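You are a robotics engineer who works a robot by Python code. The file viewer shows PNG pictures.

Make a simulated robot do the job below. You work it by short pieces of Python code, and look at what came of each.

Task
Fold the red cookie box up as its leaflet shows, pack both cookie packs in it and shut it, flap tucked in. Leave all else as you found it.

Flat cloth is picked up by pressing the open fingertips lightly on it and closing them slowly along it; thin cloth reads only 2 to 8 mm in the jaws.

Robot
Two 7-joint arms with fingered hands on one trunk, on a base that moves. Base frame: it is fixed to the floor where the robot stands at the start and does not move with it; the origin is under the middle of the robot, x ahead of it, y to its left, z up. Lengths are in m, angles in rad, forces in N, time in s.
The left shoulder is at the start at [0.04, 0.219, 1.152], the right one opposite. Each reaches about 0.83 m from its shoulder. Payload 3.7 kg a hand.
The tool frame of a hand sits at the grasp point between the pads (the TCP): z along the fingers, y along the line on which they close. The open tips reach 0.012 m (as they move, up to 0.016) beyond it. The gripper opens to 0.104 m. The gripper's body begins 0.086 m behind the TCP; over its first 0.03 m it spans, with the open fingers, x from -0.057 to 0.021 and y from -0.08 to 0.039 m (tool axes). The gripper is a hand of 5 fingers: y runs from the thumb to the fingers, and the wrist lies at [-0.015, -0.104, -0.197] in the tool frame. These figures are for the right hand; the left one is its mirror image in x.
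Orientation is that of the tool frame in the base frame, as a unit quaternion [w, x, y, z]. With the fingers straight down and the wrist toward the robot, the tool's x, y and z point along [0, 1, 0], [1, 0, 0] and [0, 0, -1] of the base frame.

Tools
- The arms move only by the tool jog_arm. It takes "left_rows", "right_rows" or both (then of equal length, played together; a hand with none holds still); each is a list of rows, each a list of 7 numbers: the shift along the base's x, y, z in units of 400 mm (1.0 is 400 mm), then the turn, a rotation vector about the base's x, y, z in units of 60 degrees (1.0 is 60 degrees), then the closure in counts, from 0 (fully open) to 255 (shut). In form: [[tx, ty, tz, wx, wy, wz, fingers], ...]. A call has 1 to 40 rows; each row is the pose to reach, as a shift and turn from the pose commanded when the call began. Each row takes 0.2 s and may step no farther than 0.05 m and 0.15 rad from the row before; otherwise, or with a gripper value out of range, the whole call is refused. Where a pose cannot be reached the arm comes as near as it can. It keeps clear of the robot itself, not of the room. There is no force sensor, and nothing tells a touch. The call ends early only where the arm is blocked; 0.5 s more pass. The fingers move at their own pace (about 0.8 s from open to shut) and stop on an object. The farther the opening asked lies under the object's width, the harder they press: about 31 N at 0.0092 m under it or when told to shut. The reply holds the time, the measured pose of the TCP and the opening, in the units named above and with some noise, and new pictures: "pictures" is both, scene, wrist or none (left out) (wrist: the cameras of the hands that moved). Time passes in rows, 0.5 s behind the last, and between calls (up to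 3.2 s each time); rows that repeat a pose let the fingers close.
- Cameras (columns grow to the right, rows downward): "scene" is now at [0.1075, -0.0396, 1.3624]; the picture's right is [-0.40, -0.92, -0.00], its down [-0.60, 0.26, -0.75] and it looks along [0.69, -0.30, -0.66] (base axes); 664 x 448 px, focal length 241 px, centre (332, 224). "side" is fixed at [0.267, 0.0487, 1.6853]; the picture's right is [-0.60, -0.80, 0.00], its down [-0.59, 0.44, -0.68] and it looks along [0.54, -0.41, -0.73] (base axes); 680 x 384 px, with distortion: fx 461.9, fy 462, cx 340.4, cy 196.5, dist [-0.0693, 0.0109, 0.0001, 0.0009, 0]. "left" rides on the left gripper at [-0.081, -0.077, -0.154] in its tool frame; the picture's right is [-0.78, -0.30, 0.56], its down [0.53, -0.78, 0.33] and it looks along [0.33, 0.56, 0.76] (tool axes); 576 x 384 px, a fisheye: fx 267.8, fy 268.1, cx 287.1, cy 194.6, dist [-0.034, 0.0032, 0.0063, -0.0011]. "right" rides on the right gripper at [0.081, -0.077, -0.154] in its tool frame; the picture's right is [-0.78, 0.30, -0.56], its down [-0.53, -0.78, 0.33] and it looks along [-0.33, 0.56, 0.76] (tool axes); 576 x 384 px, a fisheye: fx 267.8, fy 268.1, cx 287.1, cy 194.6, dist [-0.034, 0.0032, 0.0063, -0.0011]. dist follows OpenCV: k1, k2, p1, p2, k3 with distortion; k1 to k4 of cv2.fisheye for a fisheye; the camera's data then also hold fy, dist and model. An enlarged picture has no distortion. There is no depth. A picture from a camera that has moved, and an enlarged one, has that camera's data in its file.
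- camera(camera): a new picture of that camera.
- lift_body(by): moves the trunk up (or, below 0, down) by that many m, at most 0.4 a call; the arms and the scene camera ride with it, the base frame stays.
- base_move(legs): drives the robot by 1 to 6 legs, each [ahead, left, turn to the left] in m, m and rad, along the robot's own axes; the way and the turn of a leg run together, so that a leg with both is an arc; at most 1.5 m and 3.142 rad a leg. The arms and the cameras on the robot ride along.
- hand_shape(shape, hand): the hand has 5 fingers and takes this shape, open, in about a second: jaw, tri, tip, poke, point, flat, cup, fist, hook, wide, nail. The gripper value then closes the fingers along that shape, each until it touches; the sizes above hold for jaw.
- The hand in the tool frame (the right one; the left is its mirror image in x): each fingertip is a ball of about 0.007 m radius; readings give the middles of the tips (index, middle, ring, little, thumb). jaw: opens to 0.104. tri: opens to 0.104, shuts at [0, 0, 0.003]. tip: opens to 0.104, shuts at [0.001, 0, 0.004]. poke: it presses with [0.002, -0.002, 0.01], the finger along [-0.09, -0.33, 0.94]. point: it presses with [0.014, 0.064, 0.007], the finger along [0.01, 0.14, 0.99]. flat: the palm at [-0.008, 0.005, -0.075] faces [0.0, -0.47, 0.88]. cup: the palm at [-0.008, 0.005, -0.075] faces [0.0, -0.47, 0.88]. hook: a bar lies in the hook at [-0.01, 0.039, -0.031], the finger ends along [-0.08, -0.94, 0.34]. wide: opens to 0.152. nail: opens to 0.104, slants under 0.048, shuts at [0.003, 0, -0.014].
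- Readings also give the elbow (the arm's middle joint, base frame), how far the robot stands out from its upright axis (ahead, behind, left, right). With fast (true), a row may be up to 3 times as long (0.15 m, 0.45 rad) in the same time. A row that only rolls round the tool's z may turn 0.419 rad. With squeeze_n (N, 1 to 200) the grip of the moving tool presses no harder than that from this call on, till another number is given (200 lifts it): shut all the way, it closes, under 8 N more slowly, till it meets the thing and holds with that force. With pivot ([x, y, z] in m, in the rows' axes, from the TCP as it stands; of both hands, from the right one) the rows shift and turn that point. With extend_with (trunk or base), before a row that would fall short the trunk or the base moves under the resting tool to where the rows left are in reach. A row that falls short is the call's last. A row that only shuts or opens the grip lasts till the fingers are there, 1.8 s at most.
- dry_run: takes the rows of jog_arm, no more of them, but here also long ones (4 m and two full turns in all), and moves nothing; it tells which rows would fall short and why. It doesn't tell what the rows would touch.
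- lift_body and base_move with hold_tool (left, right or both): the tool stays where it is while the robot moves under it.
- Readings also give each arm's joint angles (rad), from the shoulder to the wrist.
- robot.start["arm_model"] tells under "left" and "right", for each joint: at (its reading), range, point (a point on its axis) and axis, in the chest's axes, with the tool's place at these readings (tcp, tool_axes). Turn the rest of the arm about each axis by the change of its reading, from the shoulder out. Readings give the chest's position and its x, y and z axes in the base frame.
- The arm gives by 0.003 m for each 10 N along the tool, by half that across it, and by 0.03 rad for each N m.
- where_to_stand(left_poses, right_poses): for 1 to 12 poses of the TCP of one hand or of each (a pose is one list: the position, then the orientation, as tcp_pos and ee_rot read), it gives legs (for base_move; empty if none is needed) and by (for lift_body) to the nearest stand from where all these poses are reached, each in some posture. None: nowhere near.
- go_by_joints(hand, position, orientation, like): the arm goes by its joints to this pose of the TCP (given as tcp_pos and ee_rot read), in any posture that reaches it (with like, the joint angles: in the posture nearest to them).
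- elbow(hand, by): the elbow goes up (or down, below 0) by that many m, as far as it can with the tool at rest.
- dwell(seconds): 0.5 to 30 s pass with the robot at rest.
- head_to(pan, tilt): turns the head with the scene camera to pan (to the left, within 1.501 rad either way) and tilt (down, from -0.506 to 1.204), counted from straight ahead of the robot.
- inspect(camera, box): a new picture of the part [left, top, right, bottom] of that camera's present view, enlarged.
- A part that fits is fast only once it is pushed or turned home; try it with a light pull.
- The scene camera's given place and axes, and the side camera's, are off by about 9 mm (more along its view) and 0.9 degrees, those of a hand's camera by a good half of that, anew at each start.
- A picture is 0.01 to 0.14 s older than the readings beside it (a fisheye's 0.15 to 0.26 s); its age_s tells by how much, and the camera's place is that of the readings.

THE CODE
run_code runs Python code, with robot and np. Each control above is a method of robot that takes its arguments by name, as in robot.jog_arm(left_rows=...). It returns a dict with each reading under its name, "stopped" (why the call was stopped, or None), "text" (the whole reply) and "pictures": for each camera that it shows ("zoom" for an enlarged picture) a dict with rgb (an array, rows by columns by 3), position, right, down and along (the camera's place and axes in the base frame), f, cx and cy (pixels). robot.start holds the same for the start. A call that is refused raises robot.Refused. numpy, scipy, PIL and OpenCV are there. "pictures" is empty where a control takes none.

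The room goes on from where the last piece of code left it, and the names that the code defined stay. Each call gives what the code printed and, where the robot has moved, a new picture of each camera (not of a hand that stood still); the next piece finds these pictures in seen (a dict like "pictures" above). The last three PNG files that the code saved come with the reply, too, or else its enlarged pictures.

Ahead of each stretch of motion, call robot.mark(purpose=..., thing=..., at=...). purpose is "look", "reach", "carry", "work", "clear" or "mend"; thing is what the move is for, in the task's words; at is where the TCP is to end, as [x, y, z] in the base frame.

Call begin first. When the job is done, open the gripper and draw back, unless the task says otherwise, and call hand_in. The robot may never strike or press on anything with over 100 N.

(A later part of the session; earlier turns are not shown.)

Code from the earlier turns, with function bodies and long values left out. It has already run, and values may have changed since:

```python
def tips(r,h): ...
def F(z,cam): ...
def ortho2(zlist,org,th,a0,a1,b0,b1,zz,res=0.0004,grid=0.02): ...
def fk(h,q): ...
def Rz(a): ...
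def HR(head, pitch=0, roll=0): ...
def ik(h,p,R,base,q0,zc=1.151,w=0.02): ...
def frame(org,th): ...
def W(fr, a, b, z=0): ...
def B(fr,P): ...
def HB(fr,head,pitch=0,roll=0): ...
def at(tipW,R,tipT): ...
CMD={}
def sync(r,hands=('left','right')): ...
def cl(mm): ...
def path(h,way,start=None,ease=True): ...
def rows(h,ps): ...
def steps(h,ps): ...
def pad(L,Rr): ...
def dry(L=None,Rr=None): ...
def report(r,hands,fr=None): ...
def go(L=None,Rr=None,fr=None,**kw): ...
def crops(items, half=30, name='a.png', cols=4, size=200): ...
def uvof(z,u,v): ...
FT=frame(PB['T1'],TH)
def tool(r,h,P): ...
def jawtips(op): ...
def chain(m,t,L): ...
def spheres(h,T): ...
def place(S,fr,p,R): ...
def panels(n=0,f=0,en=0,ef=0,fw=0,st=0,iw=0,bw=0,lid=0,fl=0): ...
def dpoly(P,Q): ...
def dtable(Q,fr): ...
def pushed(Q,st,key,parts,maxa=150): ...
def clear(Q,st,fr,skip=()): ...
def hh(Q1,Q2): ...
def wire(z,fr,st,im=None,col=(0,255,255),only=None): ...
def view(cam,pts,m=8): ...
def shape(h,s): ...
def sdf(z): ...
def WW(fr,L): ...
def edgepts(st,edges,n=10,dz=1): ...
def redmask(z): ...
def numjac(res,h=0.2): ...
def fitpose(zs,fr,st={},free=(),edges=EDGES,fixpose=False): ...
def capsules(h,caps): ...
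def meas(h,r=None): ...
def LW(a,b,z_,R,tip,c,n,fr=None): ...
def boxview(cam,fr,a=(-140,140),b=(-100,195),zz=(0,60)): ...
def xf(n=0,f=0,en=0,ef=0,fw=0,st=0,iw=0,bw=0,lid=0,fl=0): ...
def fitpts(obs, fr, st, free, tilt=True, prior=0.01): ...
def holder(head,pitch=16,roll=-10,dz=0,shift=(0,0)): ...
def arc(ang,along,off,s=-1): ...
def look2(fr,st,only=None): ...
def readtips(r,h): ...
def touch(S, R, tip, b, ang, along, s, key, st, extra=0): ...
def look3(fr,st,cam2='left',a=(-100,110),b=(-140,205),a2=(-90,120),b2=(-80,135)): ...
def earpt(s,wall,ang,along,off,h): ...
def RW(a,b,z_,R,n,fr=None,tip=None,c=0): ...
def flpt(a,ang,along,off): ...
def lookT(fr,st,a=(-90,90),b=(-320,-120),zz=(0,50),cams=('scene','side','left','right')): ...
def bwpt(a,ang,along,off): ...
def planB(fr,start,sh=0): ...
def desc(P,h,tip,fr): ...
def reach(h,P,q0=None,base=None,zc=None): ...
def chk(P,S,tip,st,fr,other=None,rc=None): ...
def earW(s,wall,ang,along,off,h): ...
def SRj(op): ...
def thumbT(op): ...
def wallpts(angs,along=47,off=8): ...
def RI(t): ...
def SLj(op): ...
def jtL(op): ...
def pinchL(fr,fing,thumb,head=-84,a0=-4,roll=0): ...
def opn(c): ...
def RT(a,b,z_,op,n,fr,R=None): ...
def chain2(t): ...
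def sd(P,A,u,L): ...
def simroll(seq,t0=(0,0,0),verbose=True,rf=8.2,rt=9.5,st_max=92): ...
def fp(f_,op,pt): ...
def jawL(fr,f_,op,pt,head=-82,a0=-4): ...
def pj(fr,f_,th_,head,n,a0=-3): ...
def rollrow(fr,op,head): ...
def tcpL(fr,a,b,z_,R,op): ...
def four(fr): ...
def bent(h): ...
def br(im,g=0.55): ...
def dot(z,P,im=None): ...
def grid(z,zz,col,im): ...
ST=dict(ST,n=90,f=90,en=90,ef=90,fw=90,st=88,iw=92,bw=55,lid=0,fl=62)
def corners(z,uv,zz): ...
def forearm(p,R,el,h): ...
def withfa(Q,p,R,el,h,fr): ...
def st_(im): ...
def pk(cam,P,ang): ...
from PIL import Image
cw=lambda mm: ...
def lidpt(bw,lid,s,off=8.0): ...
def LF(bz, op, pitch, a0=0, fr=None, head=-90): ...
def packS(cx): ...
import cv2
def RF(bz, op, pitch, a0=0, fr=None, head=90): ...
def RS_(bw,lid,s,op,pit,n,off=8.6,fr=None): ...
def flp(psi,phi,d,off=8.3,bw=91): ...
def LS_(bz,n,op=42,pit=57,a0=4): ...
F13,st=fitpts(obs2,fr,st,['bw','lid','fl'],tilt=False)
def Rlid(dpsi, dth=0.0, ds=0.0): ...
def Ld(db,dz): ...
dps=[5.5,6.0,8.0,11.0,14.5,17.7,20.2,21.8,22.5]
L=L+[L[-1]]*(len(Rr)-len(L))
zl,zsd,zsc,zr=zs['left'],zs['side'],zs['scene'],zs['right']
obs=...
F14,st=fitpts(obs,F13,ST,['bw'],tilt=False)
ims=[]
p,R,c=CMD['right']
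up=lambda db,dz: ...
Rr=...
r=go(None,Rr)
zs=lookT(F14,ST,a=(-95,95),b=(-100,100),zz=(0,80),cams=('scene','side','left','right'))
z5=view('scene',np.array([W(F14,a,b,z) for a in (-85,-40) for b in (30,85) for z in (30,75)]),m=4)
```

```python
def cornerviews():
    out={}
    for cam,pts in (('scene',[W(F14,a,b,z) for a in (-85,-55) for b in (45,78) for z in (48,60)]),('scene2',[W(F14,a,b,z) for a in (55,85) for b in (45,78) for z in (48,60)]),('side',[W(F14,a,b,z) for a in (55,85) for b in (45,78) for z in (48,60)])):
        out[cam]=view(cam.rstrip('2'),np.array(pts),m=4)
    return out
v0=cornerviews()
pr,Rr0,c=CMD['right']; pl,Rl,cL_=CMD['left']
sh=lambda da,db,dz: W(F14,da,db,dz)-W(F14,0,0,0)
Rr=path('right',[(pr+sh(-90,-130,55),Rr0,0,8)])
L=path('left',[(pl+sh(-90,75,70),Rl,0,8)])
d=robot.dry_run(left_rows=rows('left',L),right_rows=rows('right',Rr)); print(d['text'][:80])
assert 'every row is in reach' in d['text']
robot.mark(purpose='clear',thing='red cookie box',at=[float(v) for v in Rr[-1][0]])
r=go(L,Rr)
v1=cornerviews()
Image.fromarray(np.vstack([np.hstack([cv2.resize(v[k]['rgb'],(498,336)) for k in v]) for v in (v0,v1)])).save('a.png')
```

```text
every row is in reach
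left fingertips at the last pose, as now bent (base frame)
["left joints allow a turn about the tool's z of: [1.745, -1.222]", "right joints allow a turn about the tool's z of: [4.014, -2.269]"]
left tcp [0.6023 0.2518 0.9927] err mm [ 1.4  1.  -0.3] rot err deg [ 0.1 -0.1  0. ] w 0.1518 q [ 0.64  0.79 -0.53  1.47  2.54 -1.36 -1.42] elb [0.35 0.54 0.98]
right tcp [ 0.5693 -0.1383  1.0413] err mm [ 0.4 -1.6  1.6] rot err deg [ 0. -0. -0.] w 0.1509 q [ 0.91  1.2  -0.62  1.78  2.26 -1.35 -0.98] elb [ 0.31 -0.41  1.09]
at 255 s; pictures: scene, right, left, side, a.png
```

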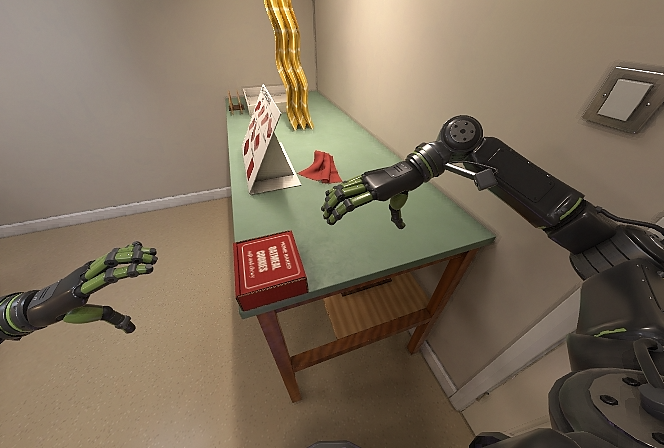

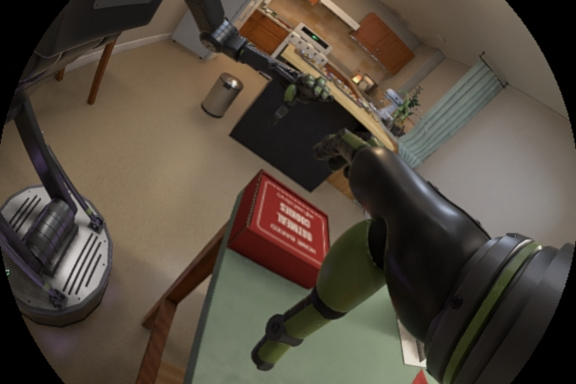

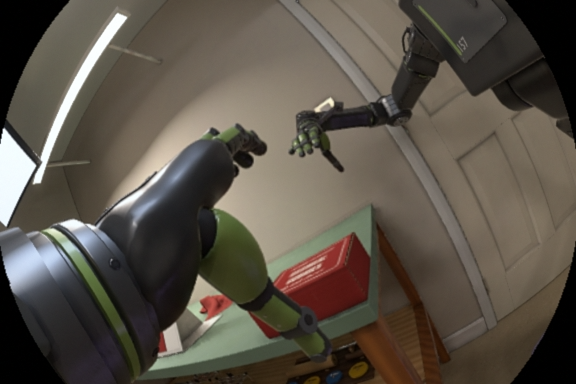

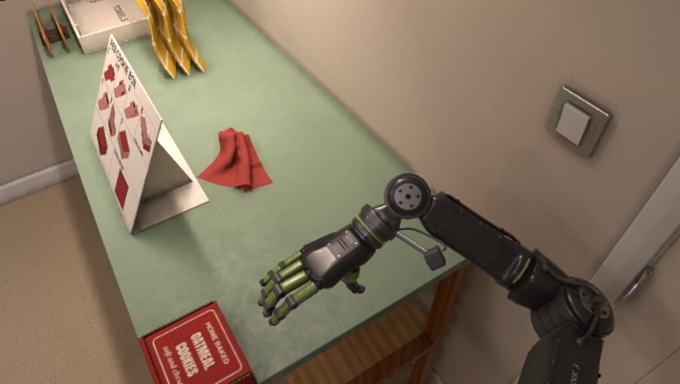

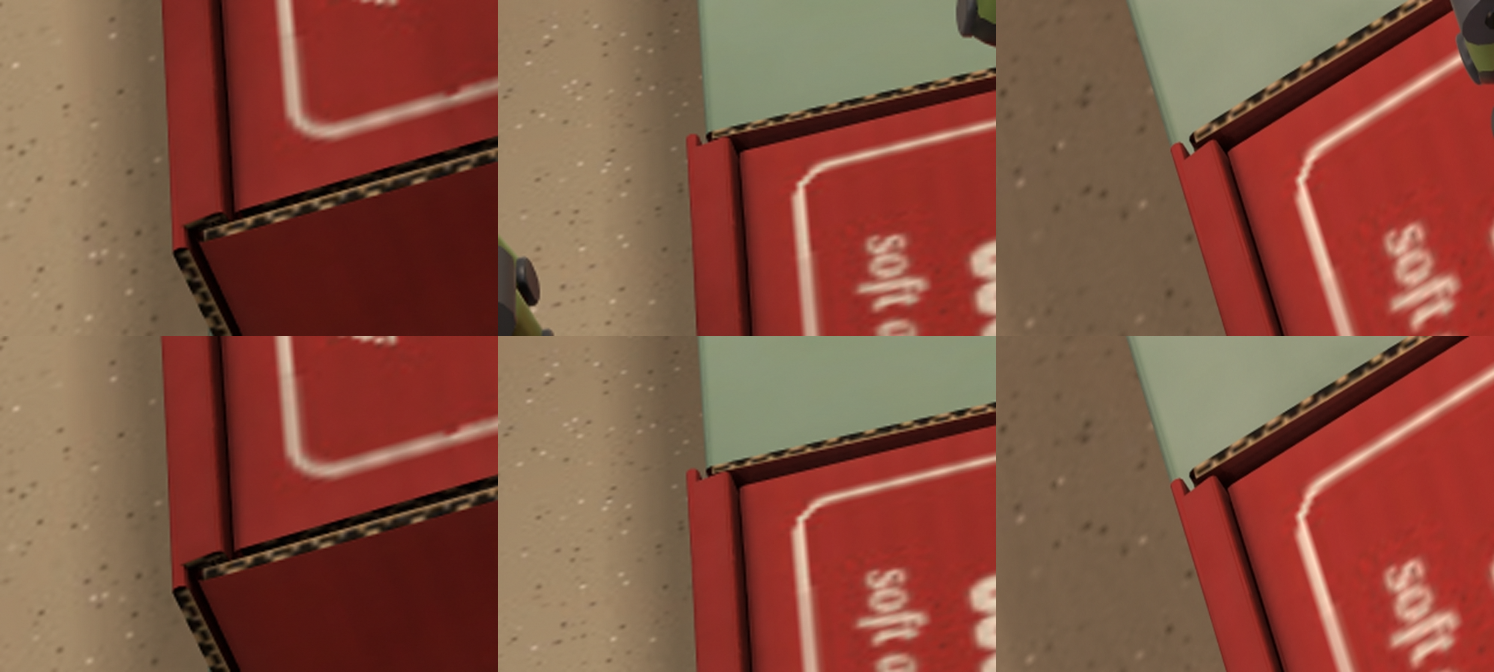

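```python
robot.dwell(seconds=4)
v2=cornerviews()
Image.fromarray(np.vstack([np.hstack([cv2.resize(v[k]['rgb'],(498,336)) for k in v]) for v in (v1,v2)])).save('a.png')
s0=robot.start['pictures']['side']['rgb']; s1=robot.camera(camera='side')['pictures']['side']['rgb']
zb_=view('scene',np.array([W(F14,a,b,z) for a in (-90,90) for b in (-85,85) for z in (0,60)]),m=6)['rgb']
zl_=robot.inspect(camera='side',box=[70,30,190,235])['pictures']['zoom']['rgb']
cv=np.zeros((384+448,1360,3),np.uint8); cv[:384,:680]=s0; cv[:384,680:]=s1; cv[384:,:664]=zb_; cv[384:384+zl_.shape[0],680:680+zl_.shape[1]]=zl_
Image.fromarray(cv).save('b.png')
```

```text
at 259 s; pictures: scene, side, a.png, b.png
```

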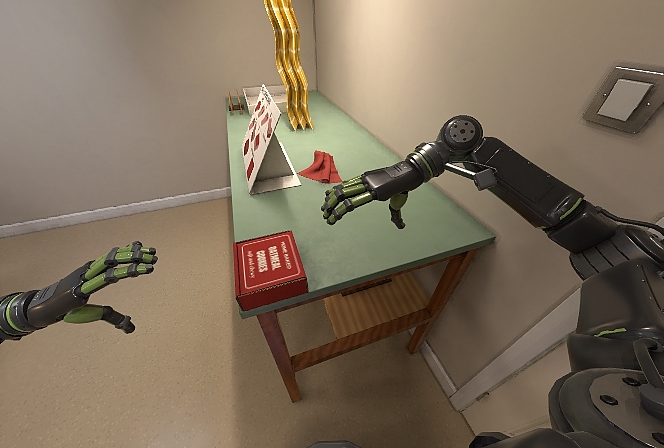

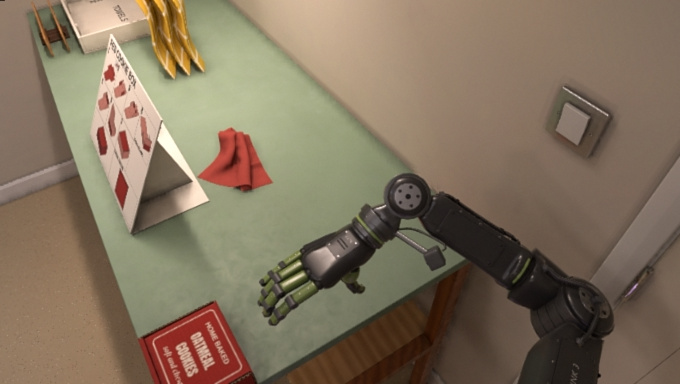

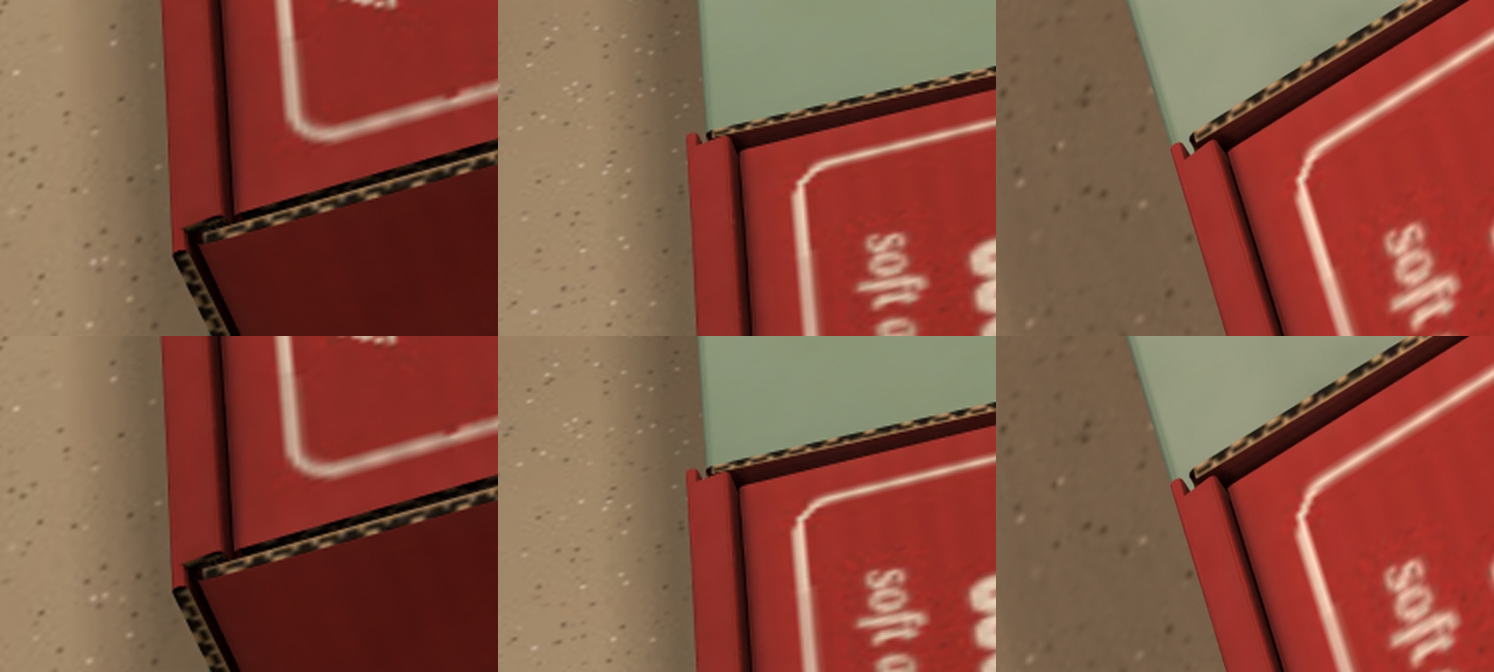

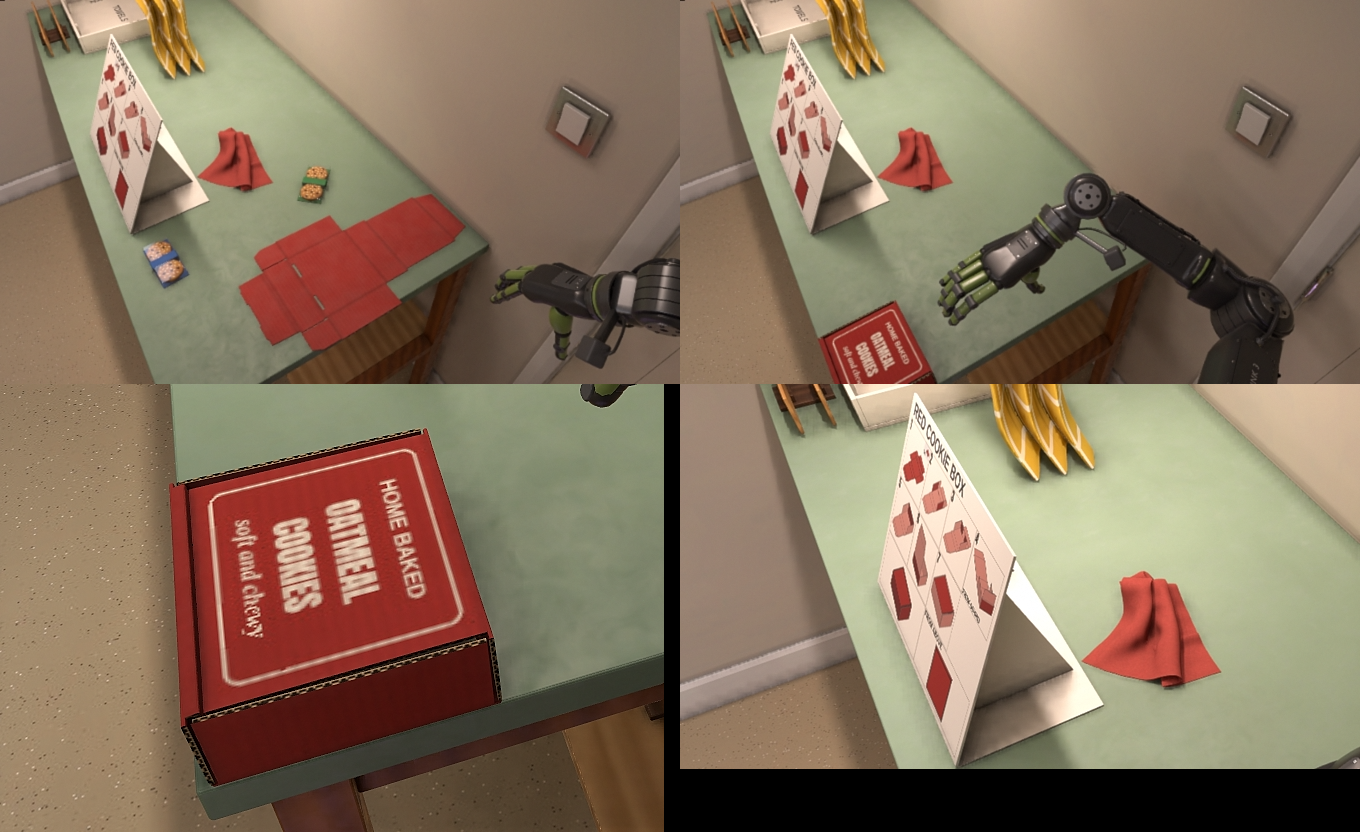

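Request:
hand_in()

```text
Handed in.
```

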